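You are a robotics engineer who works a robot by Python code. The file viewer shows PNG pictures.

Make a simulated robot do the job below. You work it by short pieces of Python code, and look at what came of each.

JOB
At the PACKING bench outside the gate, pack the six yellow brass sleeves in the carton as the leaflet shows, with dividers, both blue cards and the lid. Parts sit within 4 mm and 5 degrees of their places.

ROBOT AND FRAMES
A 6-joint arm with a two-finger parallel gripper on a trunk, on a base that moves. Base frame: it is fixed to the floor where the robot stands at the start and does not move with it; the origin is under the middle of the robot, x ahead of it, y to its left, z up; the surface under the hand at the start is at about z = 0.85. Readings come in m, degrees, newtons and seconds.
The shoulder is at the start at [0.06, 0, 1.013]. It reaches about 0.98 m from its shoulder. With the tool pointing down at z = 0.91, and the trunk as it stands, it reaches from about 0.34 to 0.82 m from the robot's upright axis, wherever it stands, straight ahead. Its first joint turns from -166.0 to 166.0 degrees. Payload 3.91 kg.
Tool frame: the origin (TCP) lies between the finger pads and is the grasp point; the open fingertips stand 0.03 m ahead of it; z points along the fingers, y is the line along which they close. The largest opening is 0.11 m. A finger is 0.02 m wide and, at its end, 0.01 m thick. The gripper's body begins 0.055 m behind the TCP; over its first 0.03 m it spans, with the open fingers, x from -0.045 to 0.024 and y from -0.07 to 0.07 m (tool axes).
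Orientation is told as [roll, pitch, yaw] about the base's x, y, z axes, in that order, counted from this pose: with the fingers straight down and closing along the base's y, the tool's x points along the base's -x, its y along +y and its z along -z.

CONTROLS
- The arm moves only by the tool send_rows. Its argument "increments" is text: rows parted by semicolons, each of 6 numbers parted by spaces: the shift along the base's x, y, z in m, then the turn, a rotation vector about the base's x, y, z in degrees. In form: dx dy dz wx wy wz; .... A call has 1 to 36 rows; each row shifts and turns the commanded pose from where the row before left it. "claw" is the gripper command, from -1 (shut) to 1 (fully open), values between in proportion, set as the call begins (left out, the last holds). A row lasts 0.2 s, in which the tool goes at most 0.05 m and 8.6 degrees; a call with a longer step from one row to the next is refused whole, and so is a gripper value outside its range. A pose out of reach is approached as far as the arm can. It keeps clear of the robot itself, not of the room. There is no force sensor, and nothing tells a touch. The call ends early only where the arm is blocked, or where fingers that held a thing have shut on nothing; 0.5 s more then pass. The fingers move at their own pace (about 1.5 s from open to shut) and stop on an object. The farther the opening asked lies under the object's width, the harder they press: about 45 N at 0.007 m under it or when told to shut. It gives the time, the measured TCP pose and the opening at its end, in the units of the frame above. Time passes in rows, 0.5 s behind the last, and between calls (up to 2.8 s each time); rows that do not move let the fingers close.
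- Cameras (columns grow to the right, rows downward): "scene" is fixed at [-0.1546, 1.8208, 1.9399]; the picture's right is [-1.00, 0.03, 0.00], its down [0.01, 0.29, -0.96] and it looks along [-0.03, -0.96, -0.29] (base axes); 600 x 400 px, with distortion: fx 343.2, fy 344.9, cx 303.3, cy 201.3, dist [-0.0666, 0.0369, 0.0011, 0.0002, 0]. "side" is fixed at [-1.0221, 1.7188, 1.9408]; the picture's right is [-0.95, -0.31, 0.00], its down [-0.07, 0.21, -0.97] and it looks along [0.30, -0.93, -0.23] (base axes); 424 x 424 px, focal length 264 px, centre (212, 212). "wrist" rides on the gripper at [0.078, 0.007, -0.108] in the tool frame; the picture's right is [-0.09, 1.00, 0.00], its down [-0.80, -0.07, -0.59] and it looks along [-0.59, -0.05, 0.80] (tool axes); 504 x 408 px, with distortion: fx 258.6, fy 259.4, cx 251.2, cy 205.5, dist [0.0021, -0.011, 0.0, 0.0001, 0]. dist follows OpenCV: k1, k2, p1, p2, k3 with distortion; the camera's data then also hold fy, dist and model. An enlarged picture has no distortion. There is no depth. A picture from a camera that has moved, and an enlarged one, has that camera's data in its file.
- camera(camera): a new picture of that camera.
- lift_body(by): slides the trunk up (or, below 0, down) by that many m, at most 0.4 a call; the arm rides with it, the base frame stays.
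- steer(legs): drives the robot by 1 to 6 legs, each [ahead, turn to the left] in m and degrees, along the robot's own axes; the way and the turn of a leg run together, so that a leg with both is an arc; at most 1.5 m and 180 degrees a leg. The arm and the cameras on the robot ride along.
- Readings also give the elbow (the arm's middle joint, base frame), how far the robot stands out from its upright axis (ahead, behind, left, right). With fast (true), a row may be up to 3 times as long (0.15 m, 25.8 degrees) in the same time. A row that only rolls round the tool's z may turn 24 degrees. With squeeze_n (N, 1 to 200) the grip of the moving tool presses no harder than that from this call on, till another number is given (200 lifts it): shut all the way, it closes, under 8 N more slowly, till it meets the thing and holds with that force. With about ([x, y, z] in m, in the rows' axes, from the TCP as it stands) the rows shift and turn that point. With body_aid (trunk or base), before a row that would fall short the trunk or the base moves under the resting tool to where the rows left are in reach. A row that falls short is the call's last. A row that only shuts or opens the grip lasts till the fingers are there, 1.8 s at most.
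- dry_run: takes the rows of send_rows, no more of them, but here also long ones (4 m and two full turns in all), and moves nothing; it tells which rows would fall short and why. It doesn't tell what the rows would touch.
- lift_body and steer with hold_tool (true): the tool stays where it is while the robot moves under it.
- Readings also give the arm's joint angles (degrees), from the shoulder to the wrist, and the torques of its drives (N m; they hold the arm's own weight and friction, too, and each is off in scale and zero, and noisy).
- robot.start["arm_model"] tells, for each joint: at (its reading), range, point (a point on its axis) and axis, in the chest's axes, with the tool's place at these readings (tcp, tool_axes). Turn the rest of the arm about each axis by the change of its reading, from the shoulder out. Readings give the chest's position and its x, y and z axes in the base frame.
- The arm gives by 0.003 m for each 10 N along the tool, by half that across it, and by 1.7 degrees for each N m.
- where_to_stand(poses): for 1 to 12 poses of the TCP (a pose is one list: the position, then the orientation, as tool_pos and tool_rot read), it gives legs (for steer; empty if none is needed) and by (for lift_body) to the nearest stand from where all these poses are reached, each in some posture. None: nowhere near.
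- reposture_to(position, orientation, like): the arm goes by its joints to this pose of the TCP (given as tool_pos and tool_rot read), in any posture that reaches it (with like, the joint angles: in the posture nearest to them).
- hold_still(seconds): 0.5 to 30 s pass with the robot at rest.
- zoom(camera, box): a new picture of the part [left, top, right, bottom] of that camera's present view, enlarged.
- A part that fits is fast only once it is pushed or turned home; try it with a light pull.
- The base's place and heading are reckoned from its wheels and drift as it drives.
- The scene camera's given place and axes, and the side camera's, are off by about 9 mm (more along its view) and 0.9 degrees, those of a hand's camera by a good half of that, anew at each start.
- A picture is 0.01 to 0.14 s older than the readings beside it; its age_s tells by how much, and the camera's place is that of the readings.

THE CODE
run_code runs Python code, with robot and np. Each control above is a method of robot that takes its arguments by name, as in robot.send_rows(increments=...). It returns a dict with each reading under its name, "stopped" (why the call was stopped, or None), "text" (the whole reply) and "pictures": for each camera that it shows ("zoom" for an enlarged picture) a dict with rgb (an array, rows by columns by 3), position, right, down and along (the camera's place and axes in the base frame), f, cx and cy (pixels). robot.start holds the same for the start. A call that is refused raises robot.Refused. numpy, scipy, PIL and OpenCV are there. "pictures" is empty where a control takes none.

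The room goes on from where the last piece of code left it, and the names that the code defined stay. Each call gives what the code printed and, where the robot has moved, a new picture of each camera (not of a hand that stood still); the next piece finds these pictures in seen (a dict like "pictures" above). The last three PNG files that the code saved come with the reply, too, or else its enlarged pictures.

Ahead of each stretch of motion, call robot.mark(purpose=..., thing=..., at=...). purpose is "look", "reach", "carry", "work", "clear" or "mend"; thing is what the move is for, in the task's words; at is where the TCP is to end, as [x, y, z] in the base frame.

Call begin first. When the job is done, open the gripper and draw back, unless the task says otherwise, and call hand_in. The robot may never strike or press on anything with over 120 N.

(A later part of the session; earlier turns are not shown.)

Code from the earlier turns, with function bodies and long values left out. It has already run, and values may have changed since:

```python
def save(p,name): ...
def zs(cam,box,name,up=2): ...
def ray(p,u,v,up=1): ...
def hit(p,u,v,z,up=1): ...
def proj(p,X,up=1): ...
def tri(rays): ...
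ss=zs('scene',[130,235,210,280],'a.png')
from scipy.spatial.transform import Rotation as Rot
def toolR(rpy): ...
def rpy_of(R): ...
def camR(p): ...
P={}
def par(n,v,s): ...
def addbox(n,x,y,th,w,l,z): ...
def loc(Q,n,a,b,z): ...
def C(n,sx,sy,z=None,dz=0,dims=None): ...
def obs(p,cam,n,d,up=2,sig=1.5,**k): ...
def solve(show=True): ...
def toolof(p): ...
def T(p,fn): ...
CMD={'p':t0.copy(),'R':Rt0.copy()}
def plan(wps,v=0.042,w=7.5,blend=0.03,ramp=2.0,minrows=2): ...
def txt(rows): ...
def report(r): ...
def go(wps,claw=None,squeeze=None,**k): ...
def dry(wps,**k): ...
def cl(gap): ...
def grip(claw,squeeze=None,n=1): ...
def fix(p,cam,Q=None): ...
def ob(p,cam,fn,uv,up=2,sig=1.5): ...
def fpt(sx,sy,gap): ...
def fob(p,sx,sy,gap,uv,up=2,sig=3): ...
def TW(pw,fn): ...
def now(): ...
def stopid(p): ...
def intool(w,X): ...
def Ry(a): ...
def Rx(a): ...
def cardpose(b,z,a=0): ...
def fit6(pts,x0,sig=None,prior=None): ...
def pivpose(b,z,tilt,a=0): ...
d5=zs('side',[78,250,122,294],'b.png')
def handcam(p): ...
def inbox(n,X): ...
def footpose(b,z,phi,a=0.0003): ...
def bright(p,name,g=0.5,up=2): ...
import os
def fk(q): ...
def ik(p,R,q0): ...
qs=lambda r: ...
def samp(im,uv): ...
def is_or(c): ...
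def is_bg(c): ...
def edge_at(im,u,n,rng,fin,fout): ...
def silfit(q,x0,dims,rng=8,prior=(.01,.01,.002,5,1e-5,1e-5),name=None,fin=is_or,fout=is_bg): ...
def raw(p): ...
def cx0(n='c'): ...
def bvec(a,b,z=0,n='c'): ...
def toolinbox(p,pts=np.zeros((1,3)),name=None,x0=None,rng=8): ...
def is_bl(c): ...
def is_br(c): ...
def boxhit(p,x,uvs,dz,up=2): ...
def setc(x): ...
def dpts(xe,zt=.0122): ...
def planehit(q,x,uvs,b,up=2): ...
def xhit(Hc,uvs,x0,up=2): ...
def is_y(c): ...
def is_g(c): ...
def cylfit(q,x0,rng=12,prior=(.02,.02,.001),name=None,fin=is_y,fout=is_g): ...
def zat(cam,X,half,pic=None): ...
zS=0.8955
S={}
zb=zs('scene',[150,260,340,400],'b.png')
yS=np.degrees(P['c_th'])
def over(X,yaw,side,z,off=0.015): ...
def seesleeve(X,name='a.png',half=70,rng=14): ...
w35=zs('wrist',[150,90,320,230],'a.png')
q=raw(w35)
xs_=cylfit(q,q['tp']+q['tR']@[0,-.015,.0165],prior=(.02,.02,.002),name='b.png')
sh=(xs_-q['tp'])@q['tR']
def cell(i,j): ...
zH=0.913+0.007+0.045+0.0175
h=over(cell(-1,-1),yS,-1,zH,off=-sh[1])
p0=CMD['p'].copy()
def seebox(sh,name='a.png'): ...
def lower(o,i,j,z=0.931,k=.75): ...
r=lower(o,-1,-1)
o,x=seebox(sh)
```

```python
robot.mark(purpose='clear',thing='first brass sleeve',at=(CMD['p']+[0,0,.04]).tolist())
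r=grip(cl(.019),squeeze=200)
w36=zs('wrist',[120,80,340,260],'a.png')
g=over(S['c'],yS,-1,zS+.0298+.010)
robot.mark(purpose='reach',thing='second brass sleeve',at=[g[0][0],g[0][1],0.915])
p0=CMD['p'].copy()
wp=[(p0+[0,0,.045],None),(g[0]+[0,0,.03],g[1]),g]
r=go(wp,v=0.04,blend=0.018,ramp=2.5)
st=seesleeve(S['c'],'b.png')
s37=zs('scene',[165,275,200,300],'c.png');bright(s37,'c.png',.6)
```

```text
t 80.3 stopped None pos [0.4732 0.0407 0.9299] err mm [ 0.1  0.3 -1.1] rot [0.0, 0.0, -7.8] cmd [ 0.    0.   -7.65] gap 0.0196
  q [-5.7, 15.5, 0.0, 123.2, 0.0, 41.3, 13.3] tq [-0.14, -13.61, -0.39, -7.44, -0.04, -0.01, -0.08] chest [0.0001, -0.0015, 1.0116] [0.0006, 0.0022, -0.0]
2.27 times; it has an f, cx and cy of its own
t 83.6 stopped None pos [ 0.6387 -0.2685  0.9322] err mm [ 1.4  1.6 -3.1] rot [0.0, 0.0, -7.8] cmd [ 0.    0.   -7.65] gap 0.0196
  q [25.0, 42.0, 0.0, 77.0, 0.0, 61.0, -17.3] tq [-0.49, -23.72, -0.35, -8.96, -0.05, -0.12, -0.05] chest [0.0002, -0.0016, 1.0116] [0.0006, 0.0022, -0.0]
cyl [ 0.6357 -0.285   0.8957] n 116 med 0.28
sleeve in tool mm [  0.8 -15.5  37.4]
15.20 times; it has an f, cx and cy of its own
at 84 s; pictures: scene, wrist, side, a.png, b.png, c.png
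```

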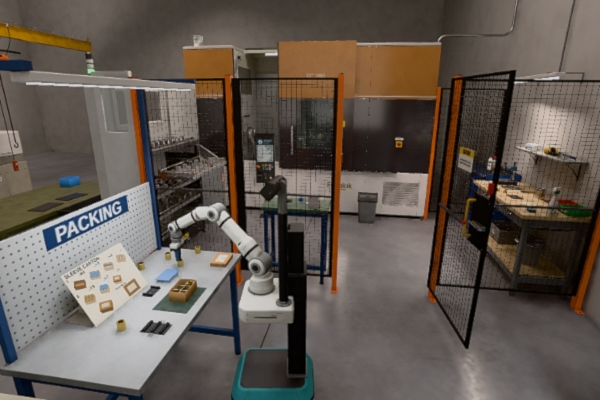

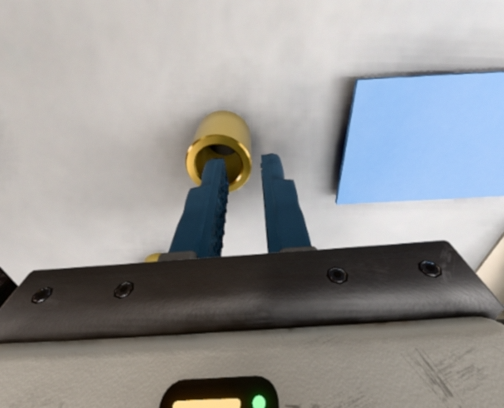

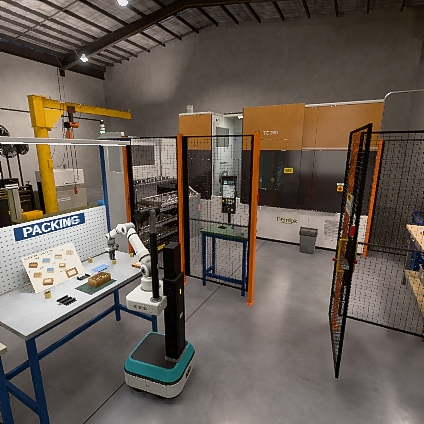

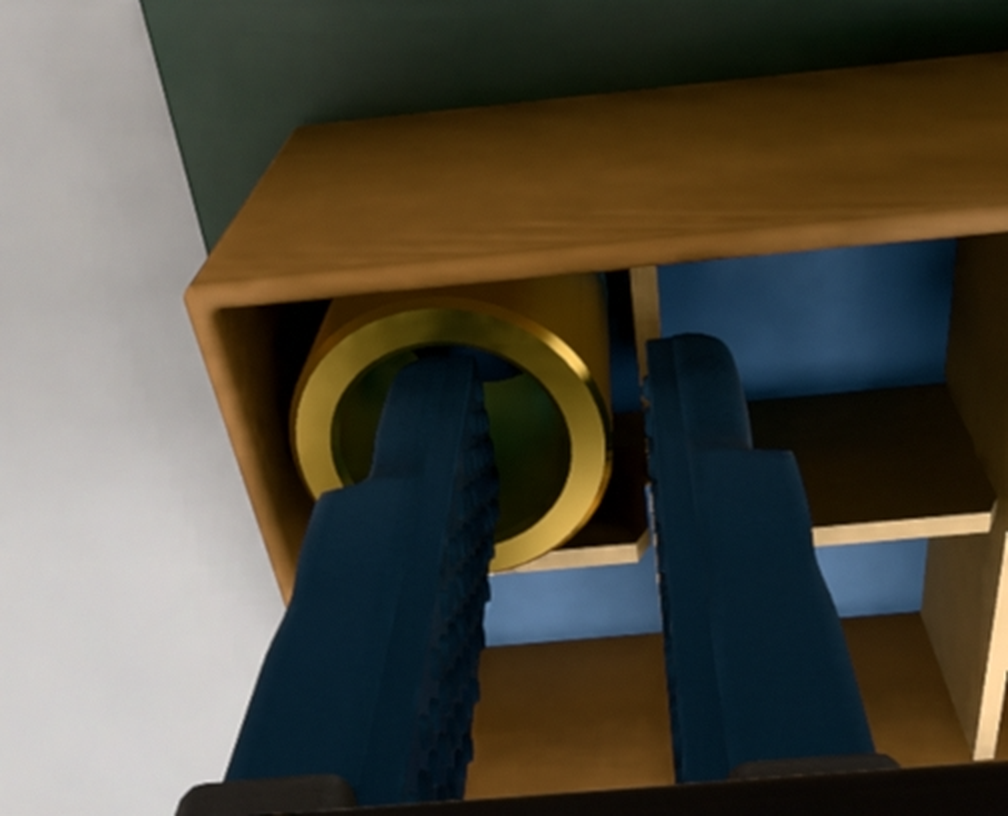

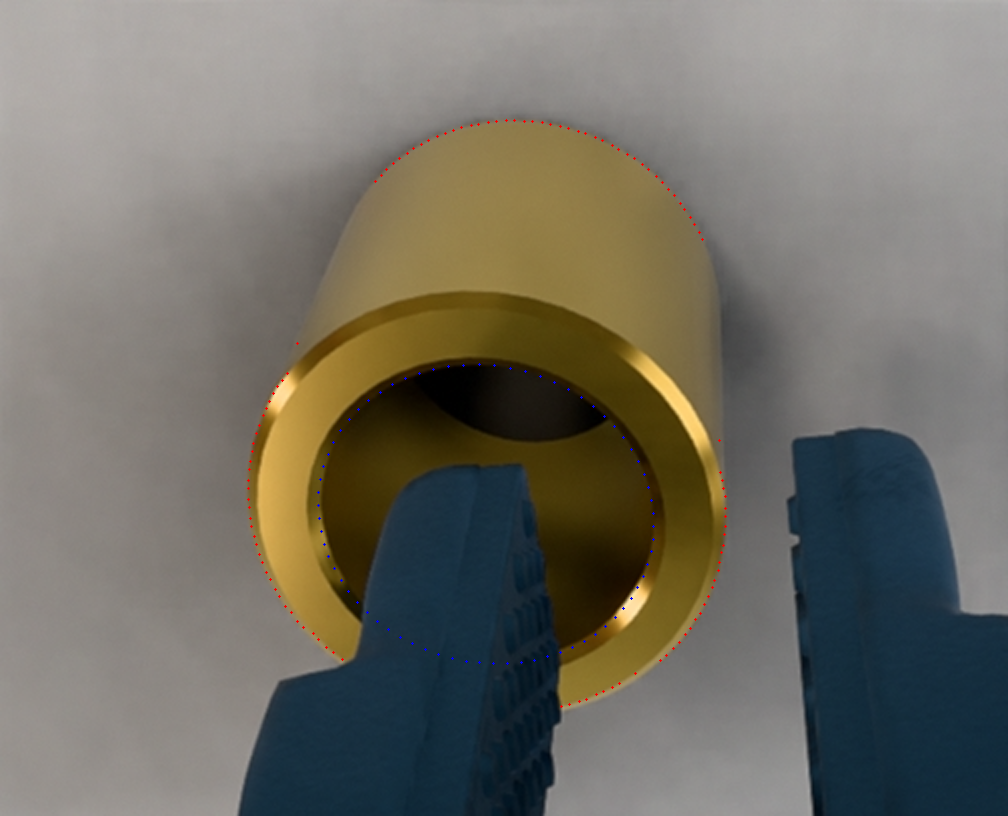

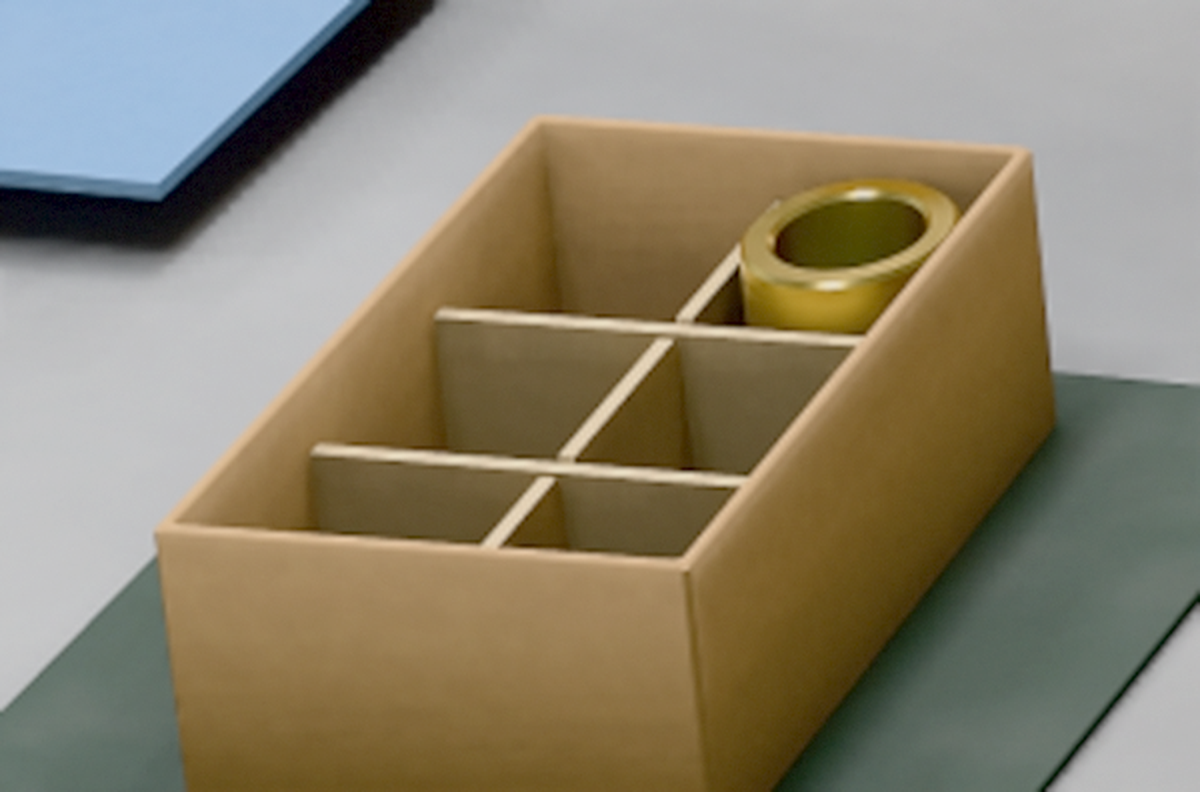

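```python
def pick(st,side):
    e=CMD['R']@(st-[0,side*.015,.0188]); e[:2]*=.6
    assert np.linalg.norm(e[:2])<.005
    r=go([(CMD['p']+e*[1,1,.2],None),(CMD['p']+e,None)],v=0.01,ramp=1.5,blend=.002)
    assert r['tool_pos'][2]-CMD['p'][2]<0.004 and not r['stopped']
    r=grip(-1,squeeze=45); assert .007<r['finger_gap']<.011
    q=raw(robot.zoom(camera='wrist',box=[150,90,330,236])['pictures']['zoom'])
    X=cylfit(q,q['tp']+q['tR']@[0,side*.015,.0185],prior=(.02,.02,.002)); sh=(X-q['tp'])@q['tR']; print('in hand',sh)
    assert sh[2]<.022
    return sh
def carry(sh,i,j,yaw,side,name,via=None):
    h=over(cell(i,j),yaw,side,0.913+0.007+0.045+sh[2]+.001,off=abs(sh[1]))
    robot.mark(purpose='carry',thing=name,at=[h[0][0],h[0][1],.930])
    p0=CMD['p'].copy(); d=h[0]-p0; d[2]=0; d/=np.linalg.norm(d)
    wp=[(p0+[0,0,.02],None),(np.r_[(p0+d*.04)[:2],1.0],None),([h[0][0],h[0][1],1.003],h[1]),h]
    go(wp,v=0.038,blend=0.03,ramp=3)
    return seebox(sh)
sh=pick(st,-1)
o,x=carry(sh,1,-1,yS,-1,'second brass sleeve')
assert np.abs(o[1,:2]-[.02425,-.0485]).max()<.004
r=lower(o,1,-1,z=.9305,k=.4)
o,x=seebox(sh)
```

```text
t 84.8 stopped None pos [ 0.637  -0.2682  0.9149] err mm [ 0.2  2.1 -1.8] rot [0.0, 0.0, -7.8] cmd [ 0.    0.   -7.65] gap 0.0196
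  q [25.0, 43.0, 0.0, 78.1, 0.0, 58.9, -17.3] tq [0.29, -23.66, -0.37, -8.82, 0.02, -0.11, -0.14] chest [0.0002, -0.0015, 1.0116] [0.0006, 0.0022, -0.0]
t 85.6 stopped None pos [ 0.638  -0.2705  0.9156] err mm [ 1.2 -0.2 -1.1] rot [0.0, 0.1, -7.8] cmd [ 0.    0.   -7.65] gap 0.0094
  q [25.0, 43.0, 0.0, 78.0, 0.0, 59.0, -17.3] tq [-0.16, -23.89, -0.41, -9.05, -0.04, -0.01, -0.08] chest [0.0002, -0.0015, 1.0116] [0.0006, 0.0022, -0.0]
cyl [ 0.6361 -0.2847  0.8952] n 105 med 0.21
in hand [-0.     -0.0149  0.0206]
t 88.8 stopped None pos [0.5228 0.0368 0.9864] err mm [ 0.   1.1 -0.2] rot [0.1, 0.1, -7.8] cmd [ 0.    0.   -7.65] gap 0.0093
  q [-4.5, 16.1, 0.0, 111.2, 0.1, 52.8, 12.1] tq [-0.15, -15.85, -0.41, -9.67, -0.03, 0.06, -0.1] chest [0.0003, -0.0015, 1.0116] [0.0006, 0.0022, -0.0]
1.05 times; it has an f, cx and cy of its own
sil [ 0.5027  0.0725  0.9129 -7.5708 -0.      0.    ] n 119 med 0.09 [(0, 3), (1, 0), (2, 1), (3, 2)]
yaw rel [ 0.04  0.19 -0.13] in box mm (z from rim) [[ 25.45 -48.28  53.38]
 [ 25.3  -48.25   8.38]
 [ 25.41 -33.39  44.23]]
t 90.8 stopped None pos [0.5243 0.0369 0.9297] err mm [ 1.9  1.3 -0.8] rot [0.1, 0.1, -7.8] cmd [ 0.    0.   -7.65] gap 0.0093
  q [-4.5, 21.0, 0.0, 114.4, 0.1, 44.6, 12.1] tq [0.12, -17.58, -0.29, -8.69, 0.02, 0.04, -0.16] chest [0.0002, -0.0015, 1.0116] [0.0006, 0.0022, -0.0]
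1.05 times; it has an f, cx and cy of its own
sil [ 0.5026  0.0728  0.9122 -7.5198  0.     -0.    ] n 140 med 0.12 [(0, 3), (1, 0), (2, 1), (3, 2)]
yaw rel [-0.02  0.15 -0.15] in box mm (z from rim) [[ 26.23 -47.96  -2.83]
 [ 26.11 -47.97 -47.83]
 [ 26.2  -33.08 -11.98]]
at 91 s; pictures: scene, wrist, side, a.png
```

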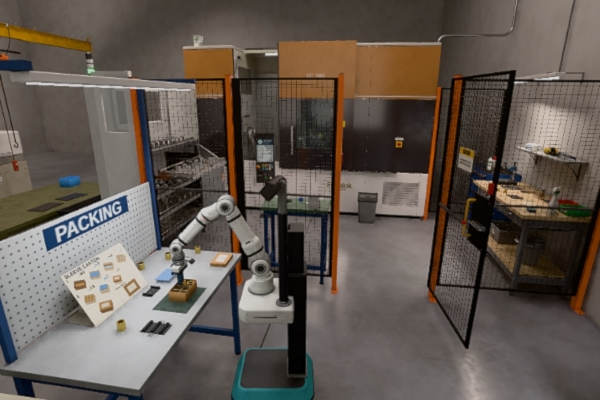

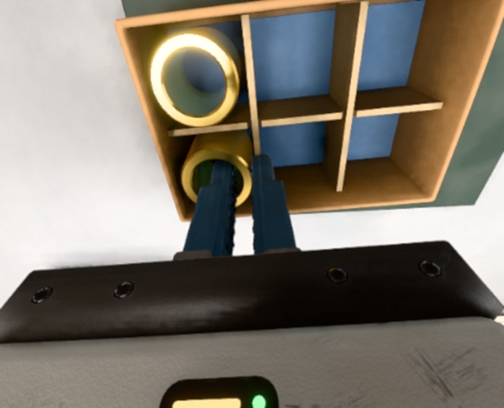

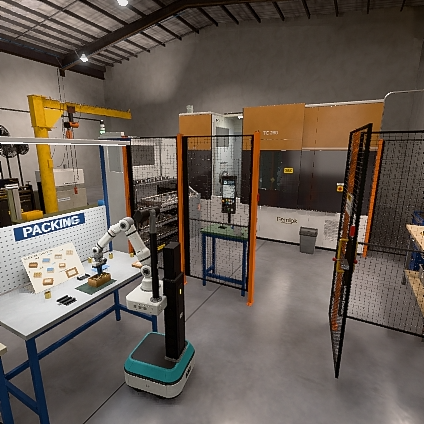

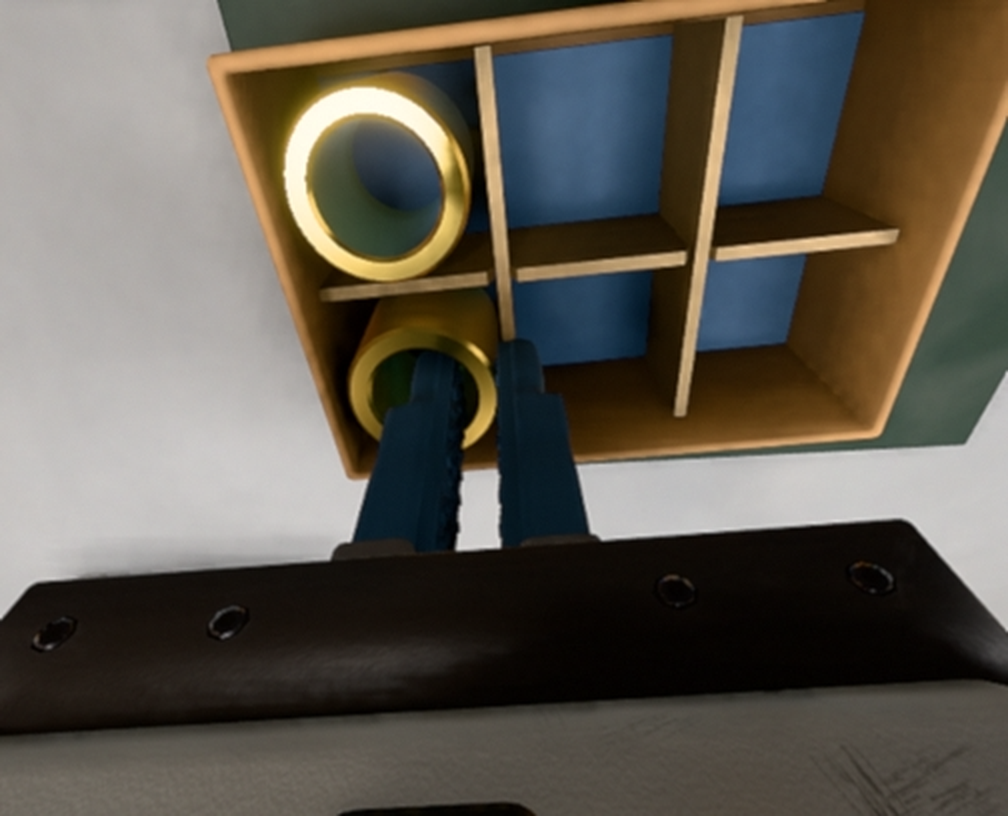

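```python
def settle(o,i,j,name,k=.7):
    e=(np.array([i*.02425+.0003,j*.0485])-o[1,:2])*k; dz=min(0,-.0135-o[2,2])
    if np.abs(e).max()>.0008 or dz<-.001: go([(CMD['p']+bvec(e[0],e[1],dz),None)],minrows=1,ramp=.5)
    robot.mark(purpose='clear',thing=name,at=(CMD['p']+[0,0,.045]).tolist())
    grip(cl(.0195),squeeze=200)
def reach(X,yaw,side,name):
    g=over(X,yaw,side,zS+.0298+.011)
    robot.mark(purpose='reach',thing=name,at=[g[0][0],g[0][1],0.915])
    p0=CMD['p'].copy(); wp=[(g[0]+[0,0,.03],g[1]),g]
    if p0[2]<.95: wp=[(p0+[0,0,.047],None)]+wp
    go(wp,v=0.04,blend=0.018,ramp=2.5)
    return seesleeve(X,'b.png')
settle(o,1,-1,'second brass sleeve')
w38=zs('wrist',[120,0,400,260],'a.png')
st=reach(S['d'],yS,-1,'third brass sleeve')
s38=zs('scene',[165,275,200,300],'c.png');bright(s38,'c.png',.6)
```

```text
t 91.3 stopped None pos [0.5235 0.0358 0.9302] err mm [2.2 0.4 1.2] rot [0.1, 0.1, -7.8] cmd [ 0.    0.   -7.65] gap 0.0093
  q [-4.3, 21.0, 0.0, 114.7, 0.1, 44.4, 11.9] tq [0.12, -17.29, -0.22, -8.31, -0.05, -0.07, -0.09] chest [0.0002, -0.0014, 1.0116] [0.0006, 0.0022, -0.0]
t 92.1 stopped None pos [0.5238 0.0357 0.9301] err mm [2.5 0.3 1.1] rot [0.1, 0.1, -7.8] cmd [ 0.    0.   -7.65] gap 0.0194
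  q [-4.3, 21.1, 0.0, 114.6, 0.1, 44.4, 11.9] tq [-0.19, -16.14, -0.28, -7.73, -0.05, -0.02, -0.06] chest [0.0001, -0.0015, 1.0116] [0.0006, 0.0022, -0.0]
1.56 times; it has an f, cx and cy of its own
t 96.2 stopped None pos [ 0.5785 -0.4728  0.935 ] err mm [ 1.9  2.4 -1.3] rot [0.1, 0.1, -7.8] cmd [ 0.    0.   -7.65] gap 0.0194
  q [42.4, 52.4, 0.0, 56.8, 0.0, 70.9, -34.8] tq [-0.08, -26.82, -0.26, -9.36, -0.09, -0.11, -0.06] chest [0.0001, -0.0014, 1.0116] [0.0006, 0.0022, -0.0]
cyl [ 0.5764 -0.491   0.8963] n 122 med 0.22
sleeve in tool mm [  0.2 -17.1  40.1]
15.20 times; it has an f, cx and cy of its own
at 96 s; pictures: scene, wrist, side, a.png, b.png, c.png
```

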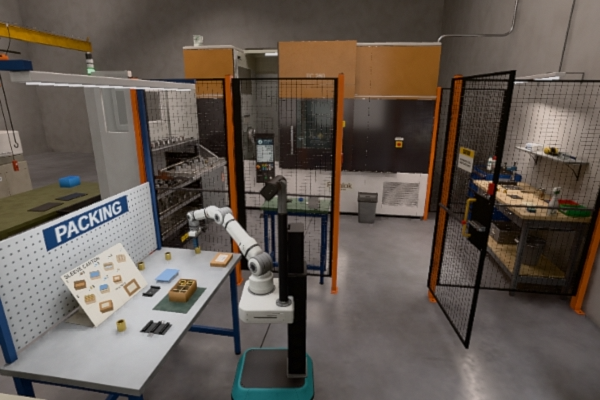

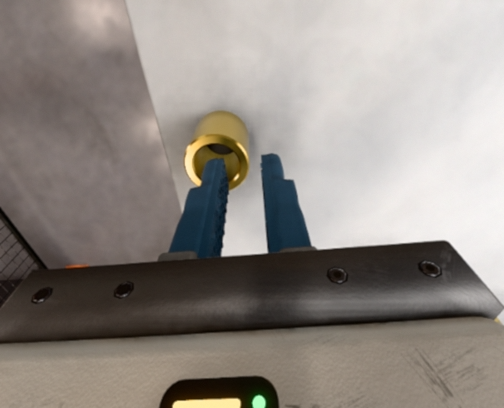

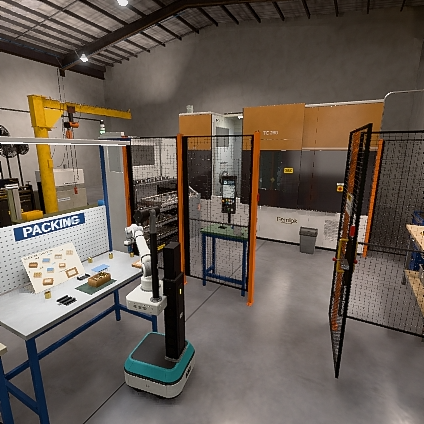

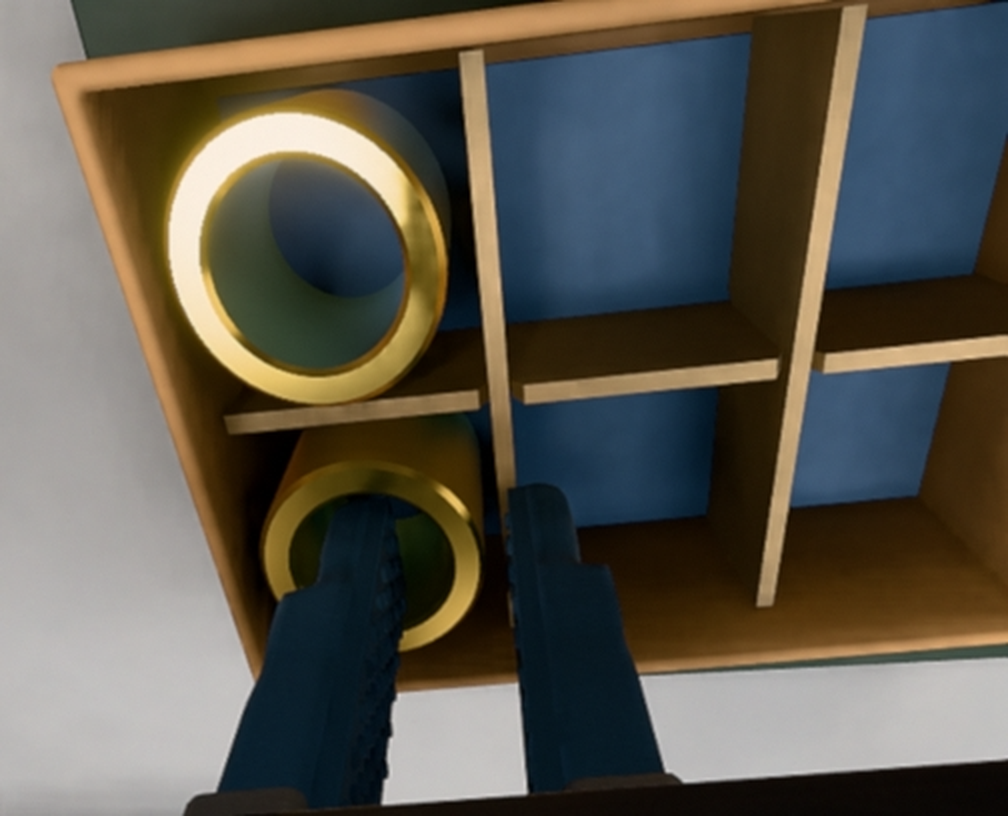

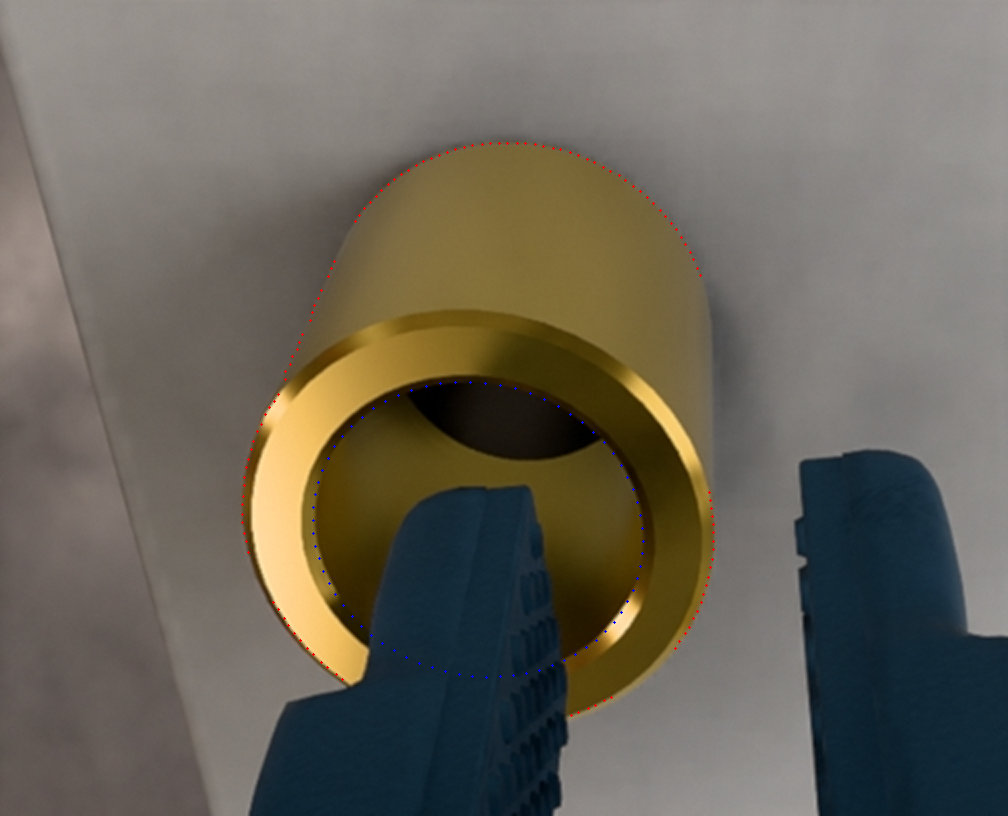

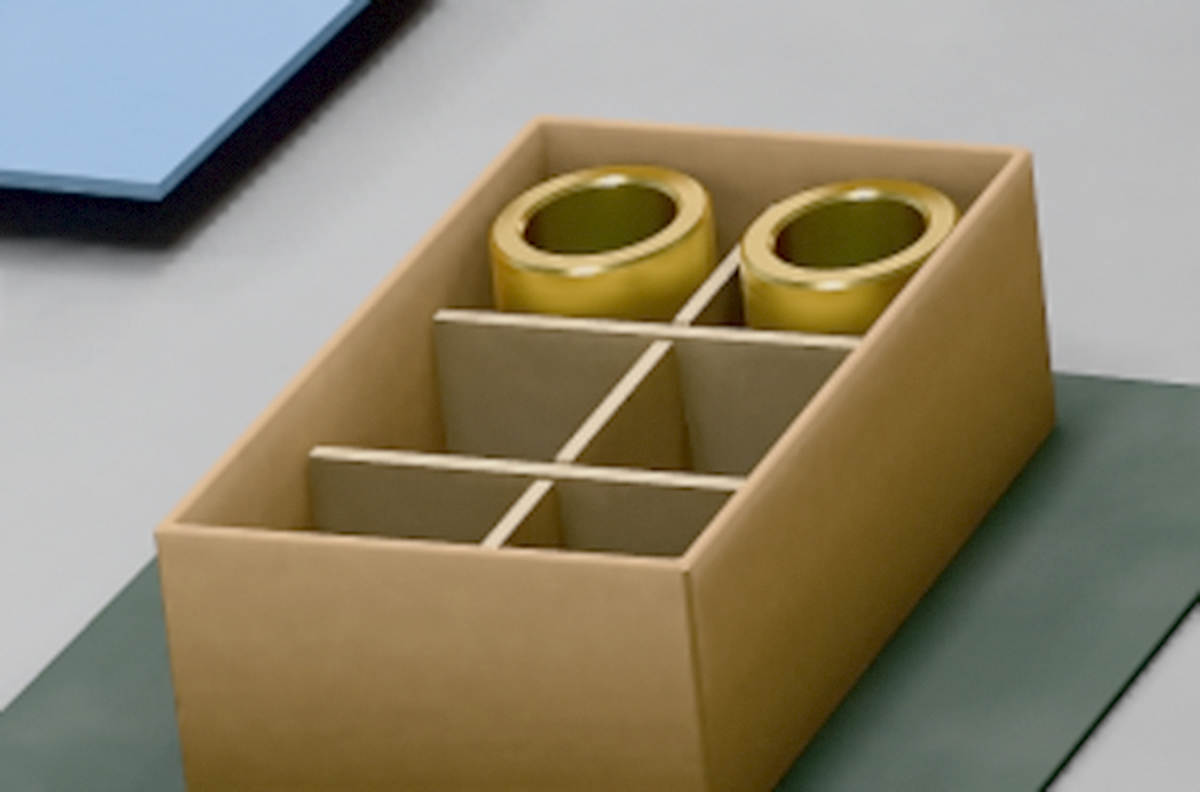

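```python
def lower(o,i,j,z=0.9295,k=.45):
    e=(np.array([i*.02425+.0003,j*.0485])-o[1,:2])*k; p=CMD['p']+bvec(e[0],e[1],-.003); p2=p+bvec(-.0008,0); p2[2]=z
    return go([(p,None),(p2,None)],v=0.014,blend=.002,ramp=3)
sh=pick(st,-1)
o,x=carry(sh,-1,0,yS,-1,'third brass sleeve')
assert np.abs(o[1,:2]-[-.02425,0]).max()<.004
r=lower(o,-1,0,z=.930)
o,x=seebox(sh)
```

```text
t 97.2 stopped None pos [ 0.5765 -0.4744  0.9146] err mm [ 0.2  2.  -0.4] rot [0.1, 0.1, -7.8] cmd [ 0.    0.   -7.65] gap 0.0194
  q [42.6, 53.6, 0.0, 58.0, 0.0, 68.6, -34.9] tq [0.08, -26.96, -0.22, -9.36, -0.03, -0.08, -0.11] chest [0.0002, -0.0016, 1.0116] [0.0006, 0.0022, -0.0]
t 98.0 stopped None pos [ 0.5765 -0.4745  0.9144] err mm [ 0.2  1.9 -0.6] rot [0.1, 0.1, -7.8] cmd [ 0.    0.   -7.65] gap 0.0095
  q [42.5, 53.6, 0.0, 57.9, 0.0, 68.6, -34.8] tq [-0.24, -27.11, -0.35, -9.09, 0.03, -0.1, -0.1] chest [0.0002, -0.0016, 1.0116] [0.0006, 0.0022, -0.0]
cyl [ 0.5769 -0.4903  0.8947] n 116 med 0.21
in hand [-0.     -0.0149  0.0188]
t 102.7 stopped None pos [0.4827 0.0913 0.9824] err mm [ 1.5  1.1 -2.4] rot [0.2, 0.2, -7.8] cmd [ 0.    0.   -7.65] gap 0.0091
  q [-12.1, 12.5, 0.0, 117.2, 0.2, 50.4, 19.6] tq [0.5, -15.03, -0.17, -9.01, 0.02, -0.09, -0.16] chest [0.0002, -0.0015, 1.0116] [0.0006, 0.0022, -0.0]
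1.05 times; it has an f, cx and cy of its own
sil [ 0.5025  0.072   0.9145 -7.6049  0.     -0.    ] n 105 med 0.18 [(0, 4), (1, 0), (2, 1), (3, 2), (4, 7), (7, 3)]
yaw rel [ 0.09  0.18 -0.04] in box mm (z from rim) [[-21.39   0.13  50.8 ]
 [-21.53   0.2    5.8 ]
 [-21.46  15.07  39.78]]
t 104.3 stopped None pos [0.481  0.0913 0.9293] err mm [ 1.7  0.9 -0.7] rot [0.1, 0.2, -7.8] cmd [ 0.    0.   -7.65] gap 0.0091
  q [-12.3, 17.2, 0.0, 120.8, 0.2, 42.1, 19.8] tq [-0.24, -15.31, -0.31, -8.16, 0.0, -0.08, -0.08] chest [0.0002, -0.0014, 1.0116] [0.0006, 0.0022, -0.0]
1.05 times; it has an f, cx and cy of its own
sil [ 0.5028  0.0739  0.9129 -7.6949  0.     -0.    ] n 99 med 0.16 [(0, 4), (1, 0), (3, 2), (4, 7), (7, 3)]
yaw rel [0.14 0.24 0.03] in box mm (z from rim) [[-24.4    0.42  -2.15]
 [-24.59   0.53 -47.15]
 [-24.5   15.37 -13.15]]
at 104 s; pictures: scene, wrist, side, a.png
```

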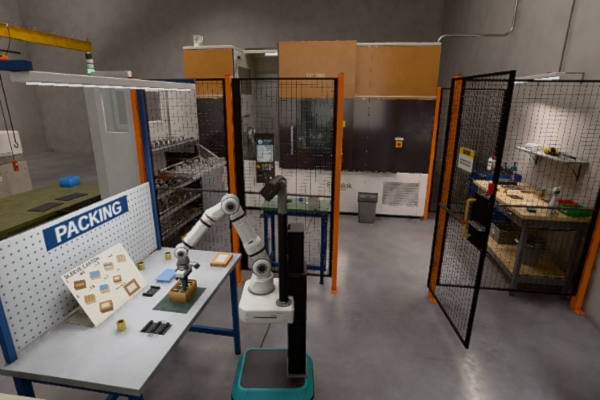

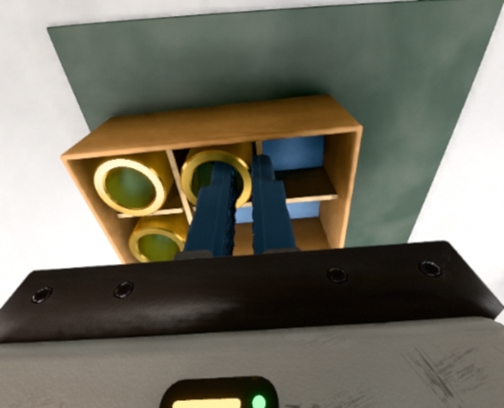

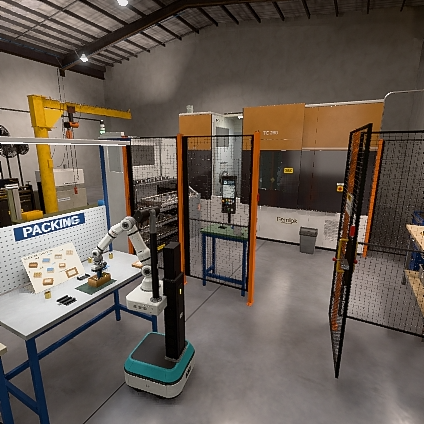

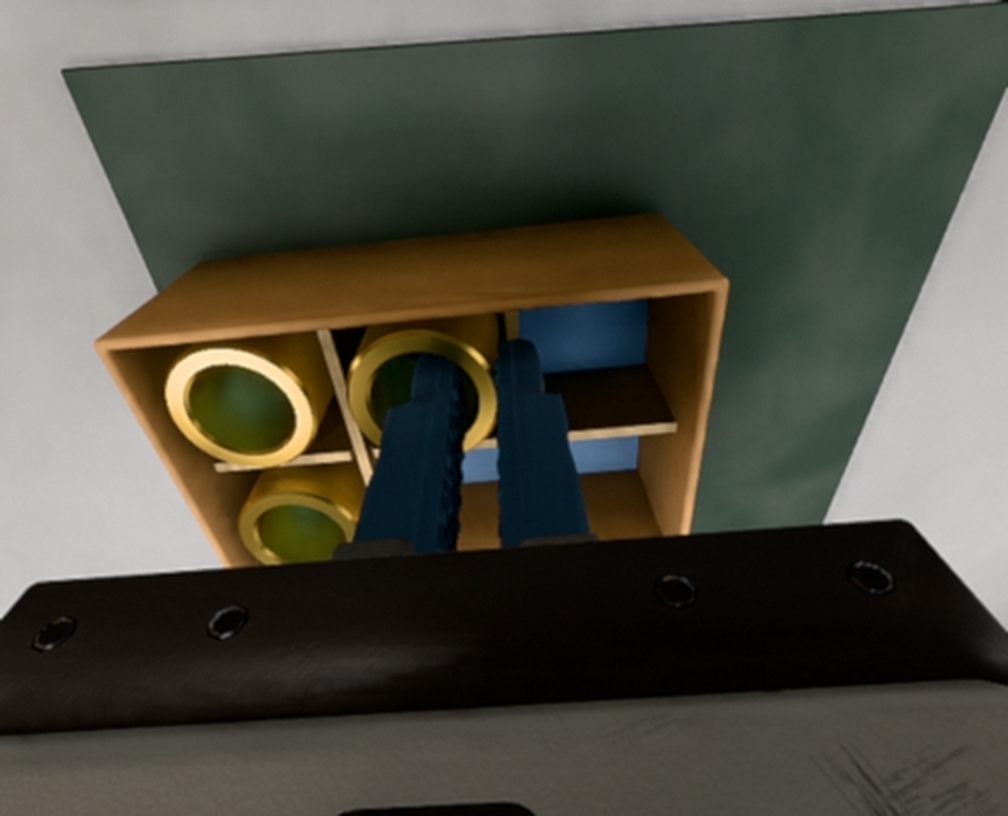

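```python
q=fix(ss,'scene'); print('pegboard foot',hit(q,100,520,.85,2),hit(q,390,290,.85,2))
q=fix(zb,'scene'); print('platform',[hit(q,u,v,z,2) for u,v,z in[(575,262,.78),(610,115,.78),(575,262,.8)]])
settle(o,-1,0,'third brass sleeve')
r=go([(CMD['p']+[0,0,.05],None)],v=.03)
wpre=zs('wrist',[20,0,490,290],'a.png')
robot.mark(purpose='reach',thing='fourth brass sleeve',at=over(S['b'],yS,-1,.915)[0].tolist())
r=robot.steer(legs=[[0.12,0]]); print(r['text'])
```

```text
pegboard foot [ 0.9377 -0.2852  0.85  ] [ 0.9034 -0.5322  0.85  ]
platform [array([0.1836, 0.0862, 0.78  ]), array([ 0.1903, -0.2143,  0.78  ]), array([0.1779, 0.1159, 0.8   ])]
t 104.9 stopped None pos [0.4801 0.0913 0.9295] err mm [ 0.8  0.9 -0.5] rot [0.2, 0.2, -7.8] cmd [ 0.    0.   -7.65] gap 0.019
  q [-12.1, 17.2, 0.0, 120.8, 0.3, 42.1, 19.6] tq [-0.16, -14.32, -0.39, -7.51, -0.07, 0.0, -0.07] chest [0.0001, -0.0014, 1.0117] [0.0006, 0.0022, -0.0]
t 106.1 stopped None pos [0.4819 0.091  0.9789] err mm [ 2.6  0.6 -1.1] rot [0.1, 0.2, -7.8] cmd [ 0.    0.   -7.65] gap 0.019
  q [-12.1, 12.6, 0.0, 117.7, 0.2, 49.8, 19.7] tq [0.31, -13.97, -0.37, -8.23, -0.01, 0.07, -0.13] chest [0.0001, -0.0015, 1.0116] [0.0006, 0.0022, -0.0]
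1.05 times; it has an f, cx and cy of its own
time_s: 107.9
tool_pos: [0.6003, 0.0913, 0.9814]
tool_rot: [0.1, 0.2, -7.8]
finger_gap: 0.019
joint angles: [-12.1, 12.6, 0.0, 117.6, 0.2, 49.9, 19.7]
joint torques: [0.12, -13.7, -0.29, -8.29, 0.0, -0.09, -0.08]
elbow: [0.3012, 0.0287, 1.3941]
trunk travel left (down, up): [-0.438, 0.172]
robot x, y, heading: [0.1229, 0.0008, 0.1]
stands out: [0.534, 0.26, 0.263, 0.263]
chest position: [0.1187, -0.0007, 1.0126]
chest axes: [[1.0, 0.0009, 0.0002], [-0.0009, 1.0, 0.0], [-0.0002, 0.0, 1.0]]
at 108 s; pictures: scene, wrist, side, a.png
```

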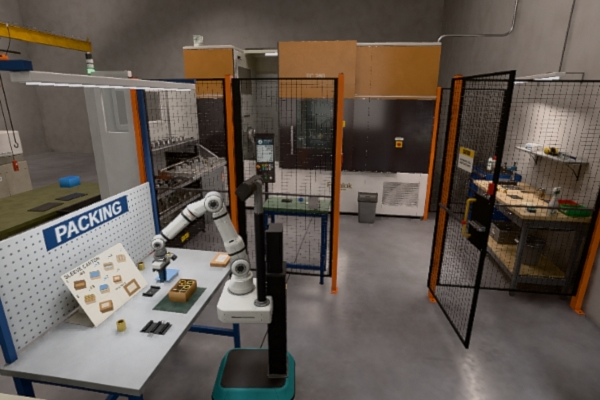

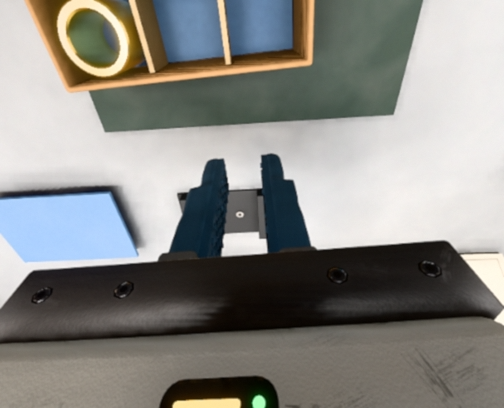

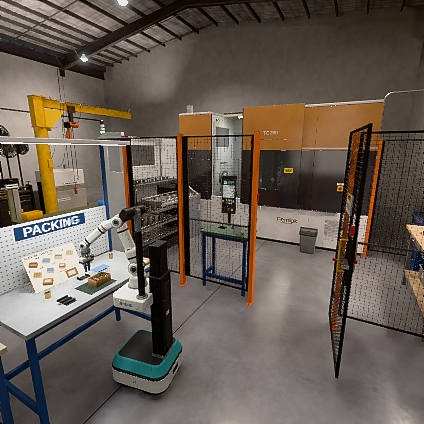

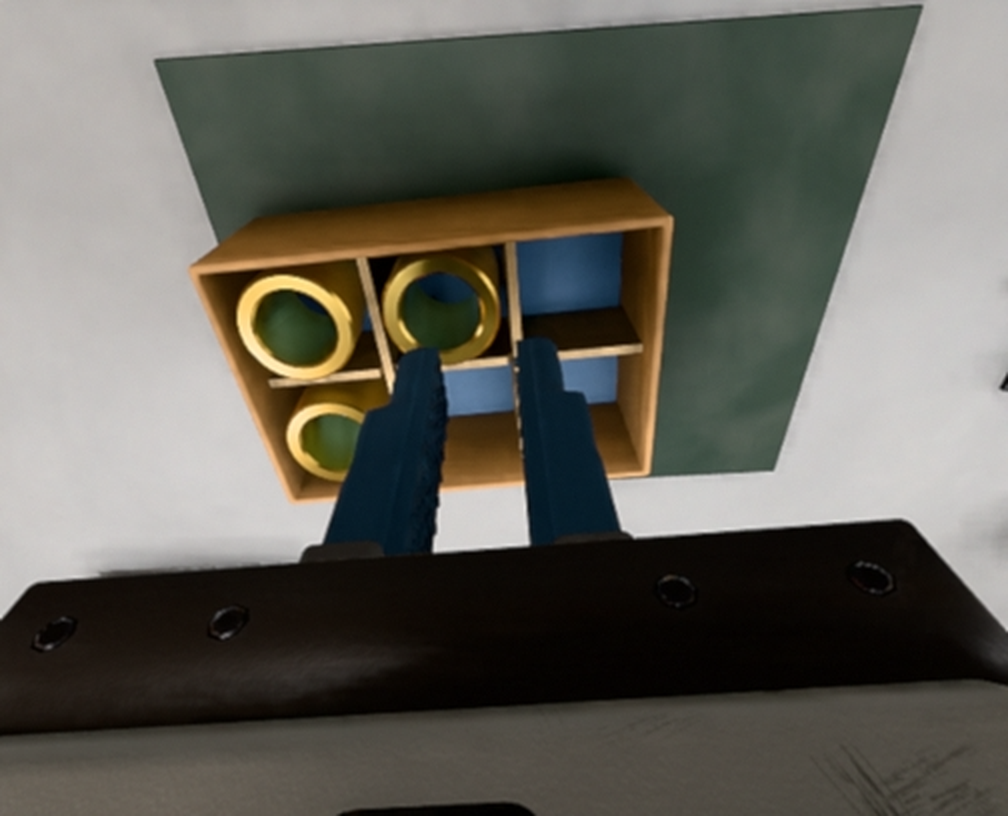

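```python
print(r['stopped'])
wpost=zs('wrist',[20,0,490,290],'d.png'); os.remove('d.png')
xa=silfit(raw(wpre),cx0(),(.1,.1485,.0595)); xb=silfit(raw(wpost),cx0(),(.1,.1485,.0595),rng=12)
print(raw(wpre)['tp'],raw(wpost)['tp'],CMD['p'])
pa=zs('scene',[120,225,180,275],'a.png'); pb=zs('side',[70,225,114,269],'b.png'); pc=zs('scene',[195,275,265,330],'c.png')
```

```text
None
1.05 times; it has an f, cx and cy of its own
sil [ 0.503   0.0726  0.9141 -7.6911  0.     -0.    ] n 112 med 0.14 [(0, 4), (1, 0), (2, 1), (3, 2), (4, 7), (7, 3)]
sil [ 0.504   0.074   0.9143 -7.5739  0.      0.    ] n 105 med 0.06 [(1, 0), (2, 1), (3, 2)]
[0.4824 0.0899 0.9803] [0.6025 0.0908 0.9809] [0.4793 0.0904 0.98  ]
7.79 times; it has an f, cx and cy of its own
9.64 times; it has an f, cx and cy of its own
7.05 times; it has an f, cx and cy of its own
at 108 s; pictures: a.png, b.png, c.png
```

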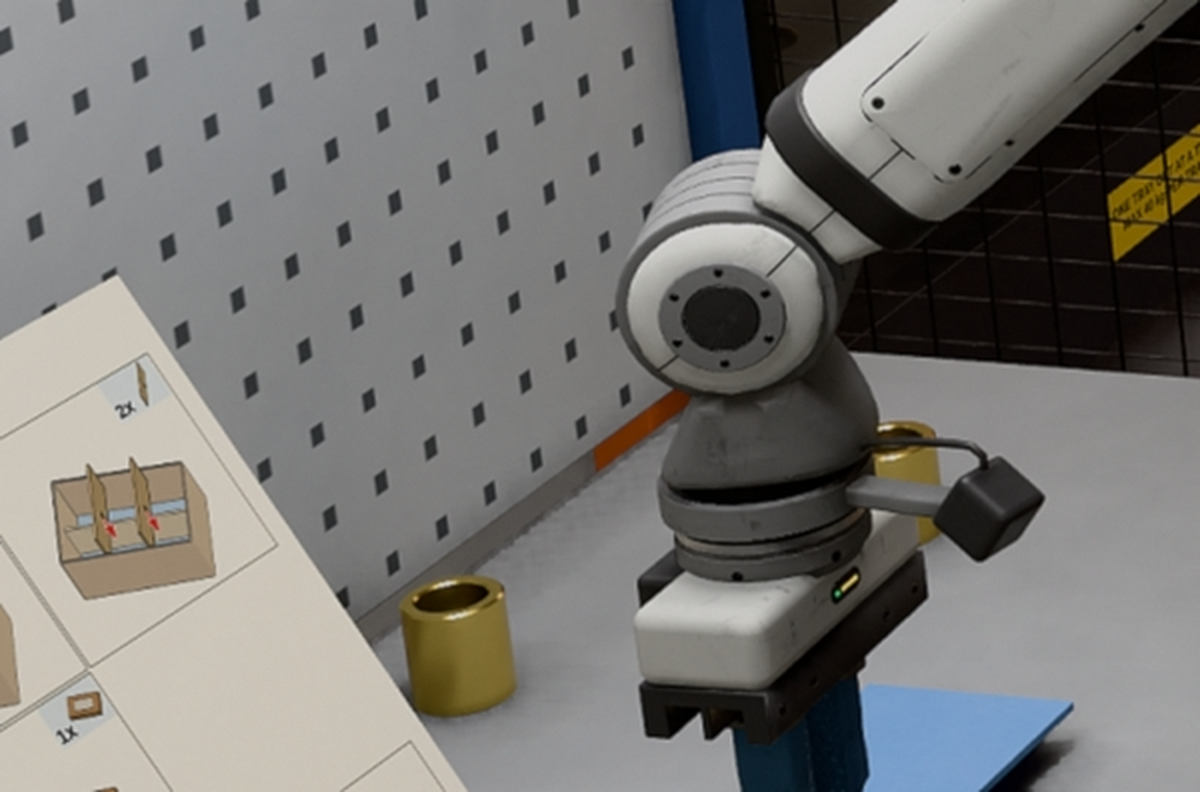

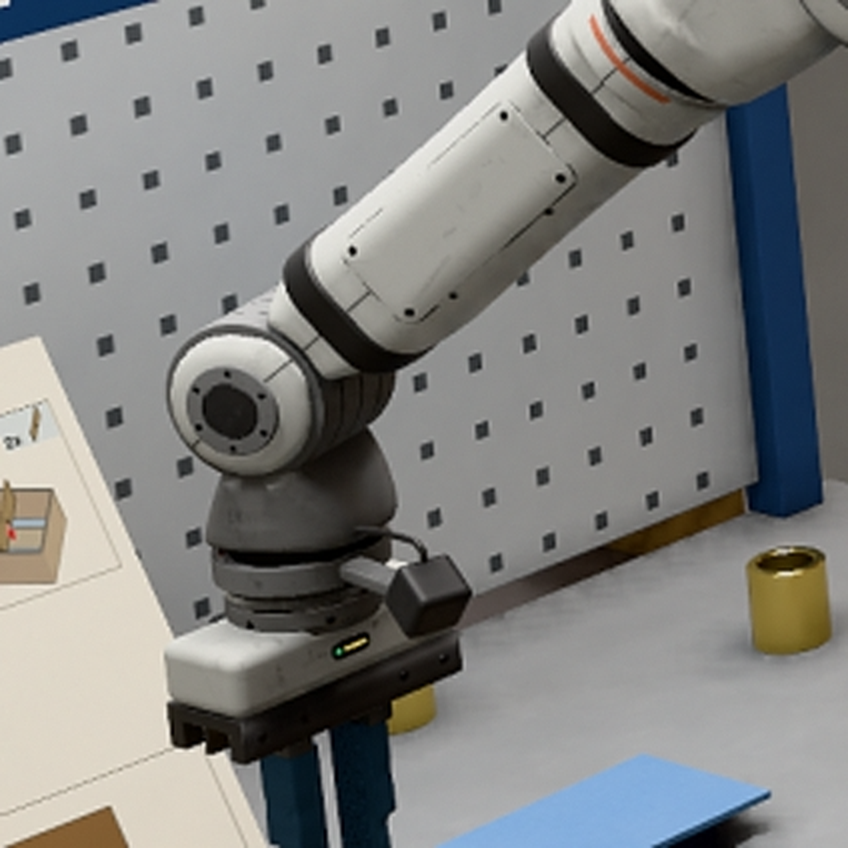

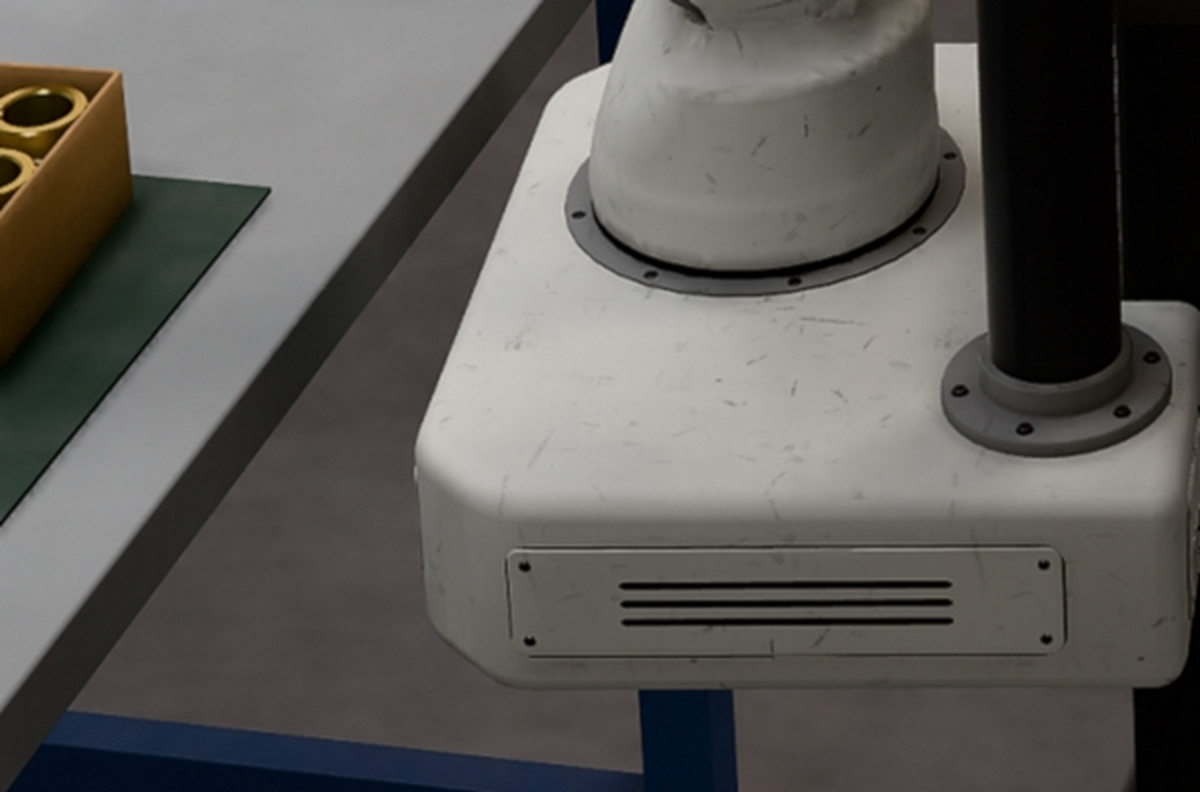

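```python
nb=np.array([np.cos(np.radians(-10)),np.sin(np.radians(-10)),0])
A=fix(ss,'scene');Bq=fix(pb,'side')
for a,b in zip([(366,257),(326,286),(285,316),(243,346),(199,378),(356,188),(347,116),(337,44)],[(703,480),(653,500),(602,520),(549,541),(496,563),(697,416),(691,352),(685,287)]):
    X,e=tri([ray(A,*a,2),ray(Bq,*b,2)]); print(X,np.round(e,4),'gap to sleeve axis',round((X-S['far'])@nb,4))
for uv in [(392,287),(443,288),(476,266)]: X=hit(A,*uv,.8503,2); print(X,(X-S['far'])@nb)
print(cylfit(fix(d5,'side'),S['far'],rng=5,prior=(.02,.02,1e-5)))
# hand's extents seen from the scene camera, in the plane of the tool's x-z
q=fix(pa,'scene'); tp=raw(wpost)['tp']-[.0008,.0012,0]
for uv in [(616,305),(659,490),(638,585),(836,305),(720,318)]:
    o,d=ray(q,*uv,2); n=np.array([d[0],d[1],0]); X=o+d*((tp-o)@n)/(d@n); print(uv,np.round(np.hypot(*(X-tp)[:2]),4),np.round(X[2]-tp[2],3))
```

```text
[ 0.8951 -0.4924  0.8867] [0.0003 0.0003] gap to sleeve axis 0.0559
[ 0.9011 -0.4589  0.8866] [0.0003 0.0003] gap to sleeve axis 0.0561
[ 0.9071 -0.4253  0.8867] [0.0005 0.0005] gap to sleeve axis 0.0561
[ 0.9123 -0.3903  0.8873] [0.0003 0.0003] gap to sleeve axis 0.0552
[ 0.9193 -0.3579  0.8864] [0.0003 0.0003] gap to sleeve axis 0.0564
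[ 0.8958 -0.4932  0.924 ] [0.0007 0.0007] gap to sleeve axis 0.0568
[ 0.8955 -0.493   0.9622] [0.0005 0.0005] gap to sleeve axis 0.0565
[ 0.8961 -0.4939  1.0001] [0.0005 0.0005] gap to sleeve axis 0.0572
[ 0.9035 -0.5351  0.8503] 0.07161743170430414
[ 0.8773 -0.5337  0.8503] 0.045621297759504256
[ 0.8707 -0.5601  0.8503] 0.043704237940136836
cyl [ 0.8843 -0.24    0.8955] n 87 med 0.34
[ 0.8843 -0.24    0.8955]
(616, 305) 0.0396 0.201
(659, 490) 0.0341 0.13
(638, 585) 0.0446 0.096
(836, 305) 0.0291 0.188
(720, 318) 0.008 0.19
at 108 s; pictures: none, as the robot has not moved
```

```python
CMD['p']=CMD['p']+[.1195,.0008,.0008]; CMD['R']=Rot.from_euler('z',.05,degrees=True).as_matrix()@CMD['R']
DR=np.array([.0008,.001,.0003])
setc([.5036,.0735,0,-7.62]); yS=-7.62
S['far']=np.array([.8836,-.2397,zS])
g=over(S['b']+DR,yS,-1,zS+.041); gf=over(S['far']+DR,-10,1,zS+.041)
dry([(g[0]+[0,0,.03],g[1]),g,(g[0]-[0,0,.022],None),(gf[0]+[-.03,0,.04],gf[1]),gf,(gf[0]-[0,0,.022],None)])
st=reach(S['b']+DR,yS,-1,'fourth brass sleeve')
```

```text
21 every row is in reach
t 111.5 stopped None pos [ 0.7644 -0.3766  0.9372] err mm [ 5.2 -2.8  0.9] rot [0.1, 0.2, -7.8] cmd [ 0.    0.   -7.62] gap 0.019
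  q [32.8, 50.9, 0.0, 59.4, 0.1, 69.8, -25.1] tq [-0.42, -26.56, -0.31, -9.23, -0.03, -0.11, -0.06] chest [0.1191, -0.0007, 1.0126] [0.1228, 0.0008, 0.1]
cyl [ 0.7568 -0.3891  0.8966] n 112 med 0.33
sleeve in tool mm [  5.6 -14.4  41.3]
at 111 s; pictures: scene, wrist, side, b.png
```

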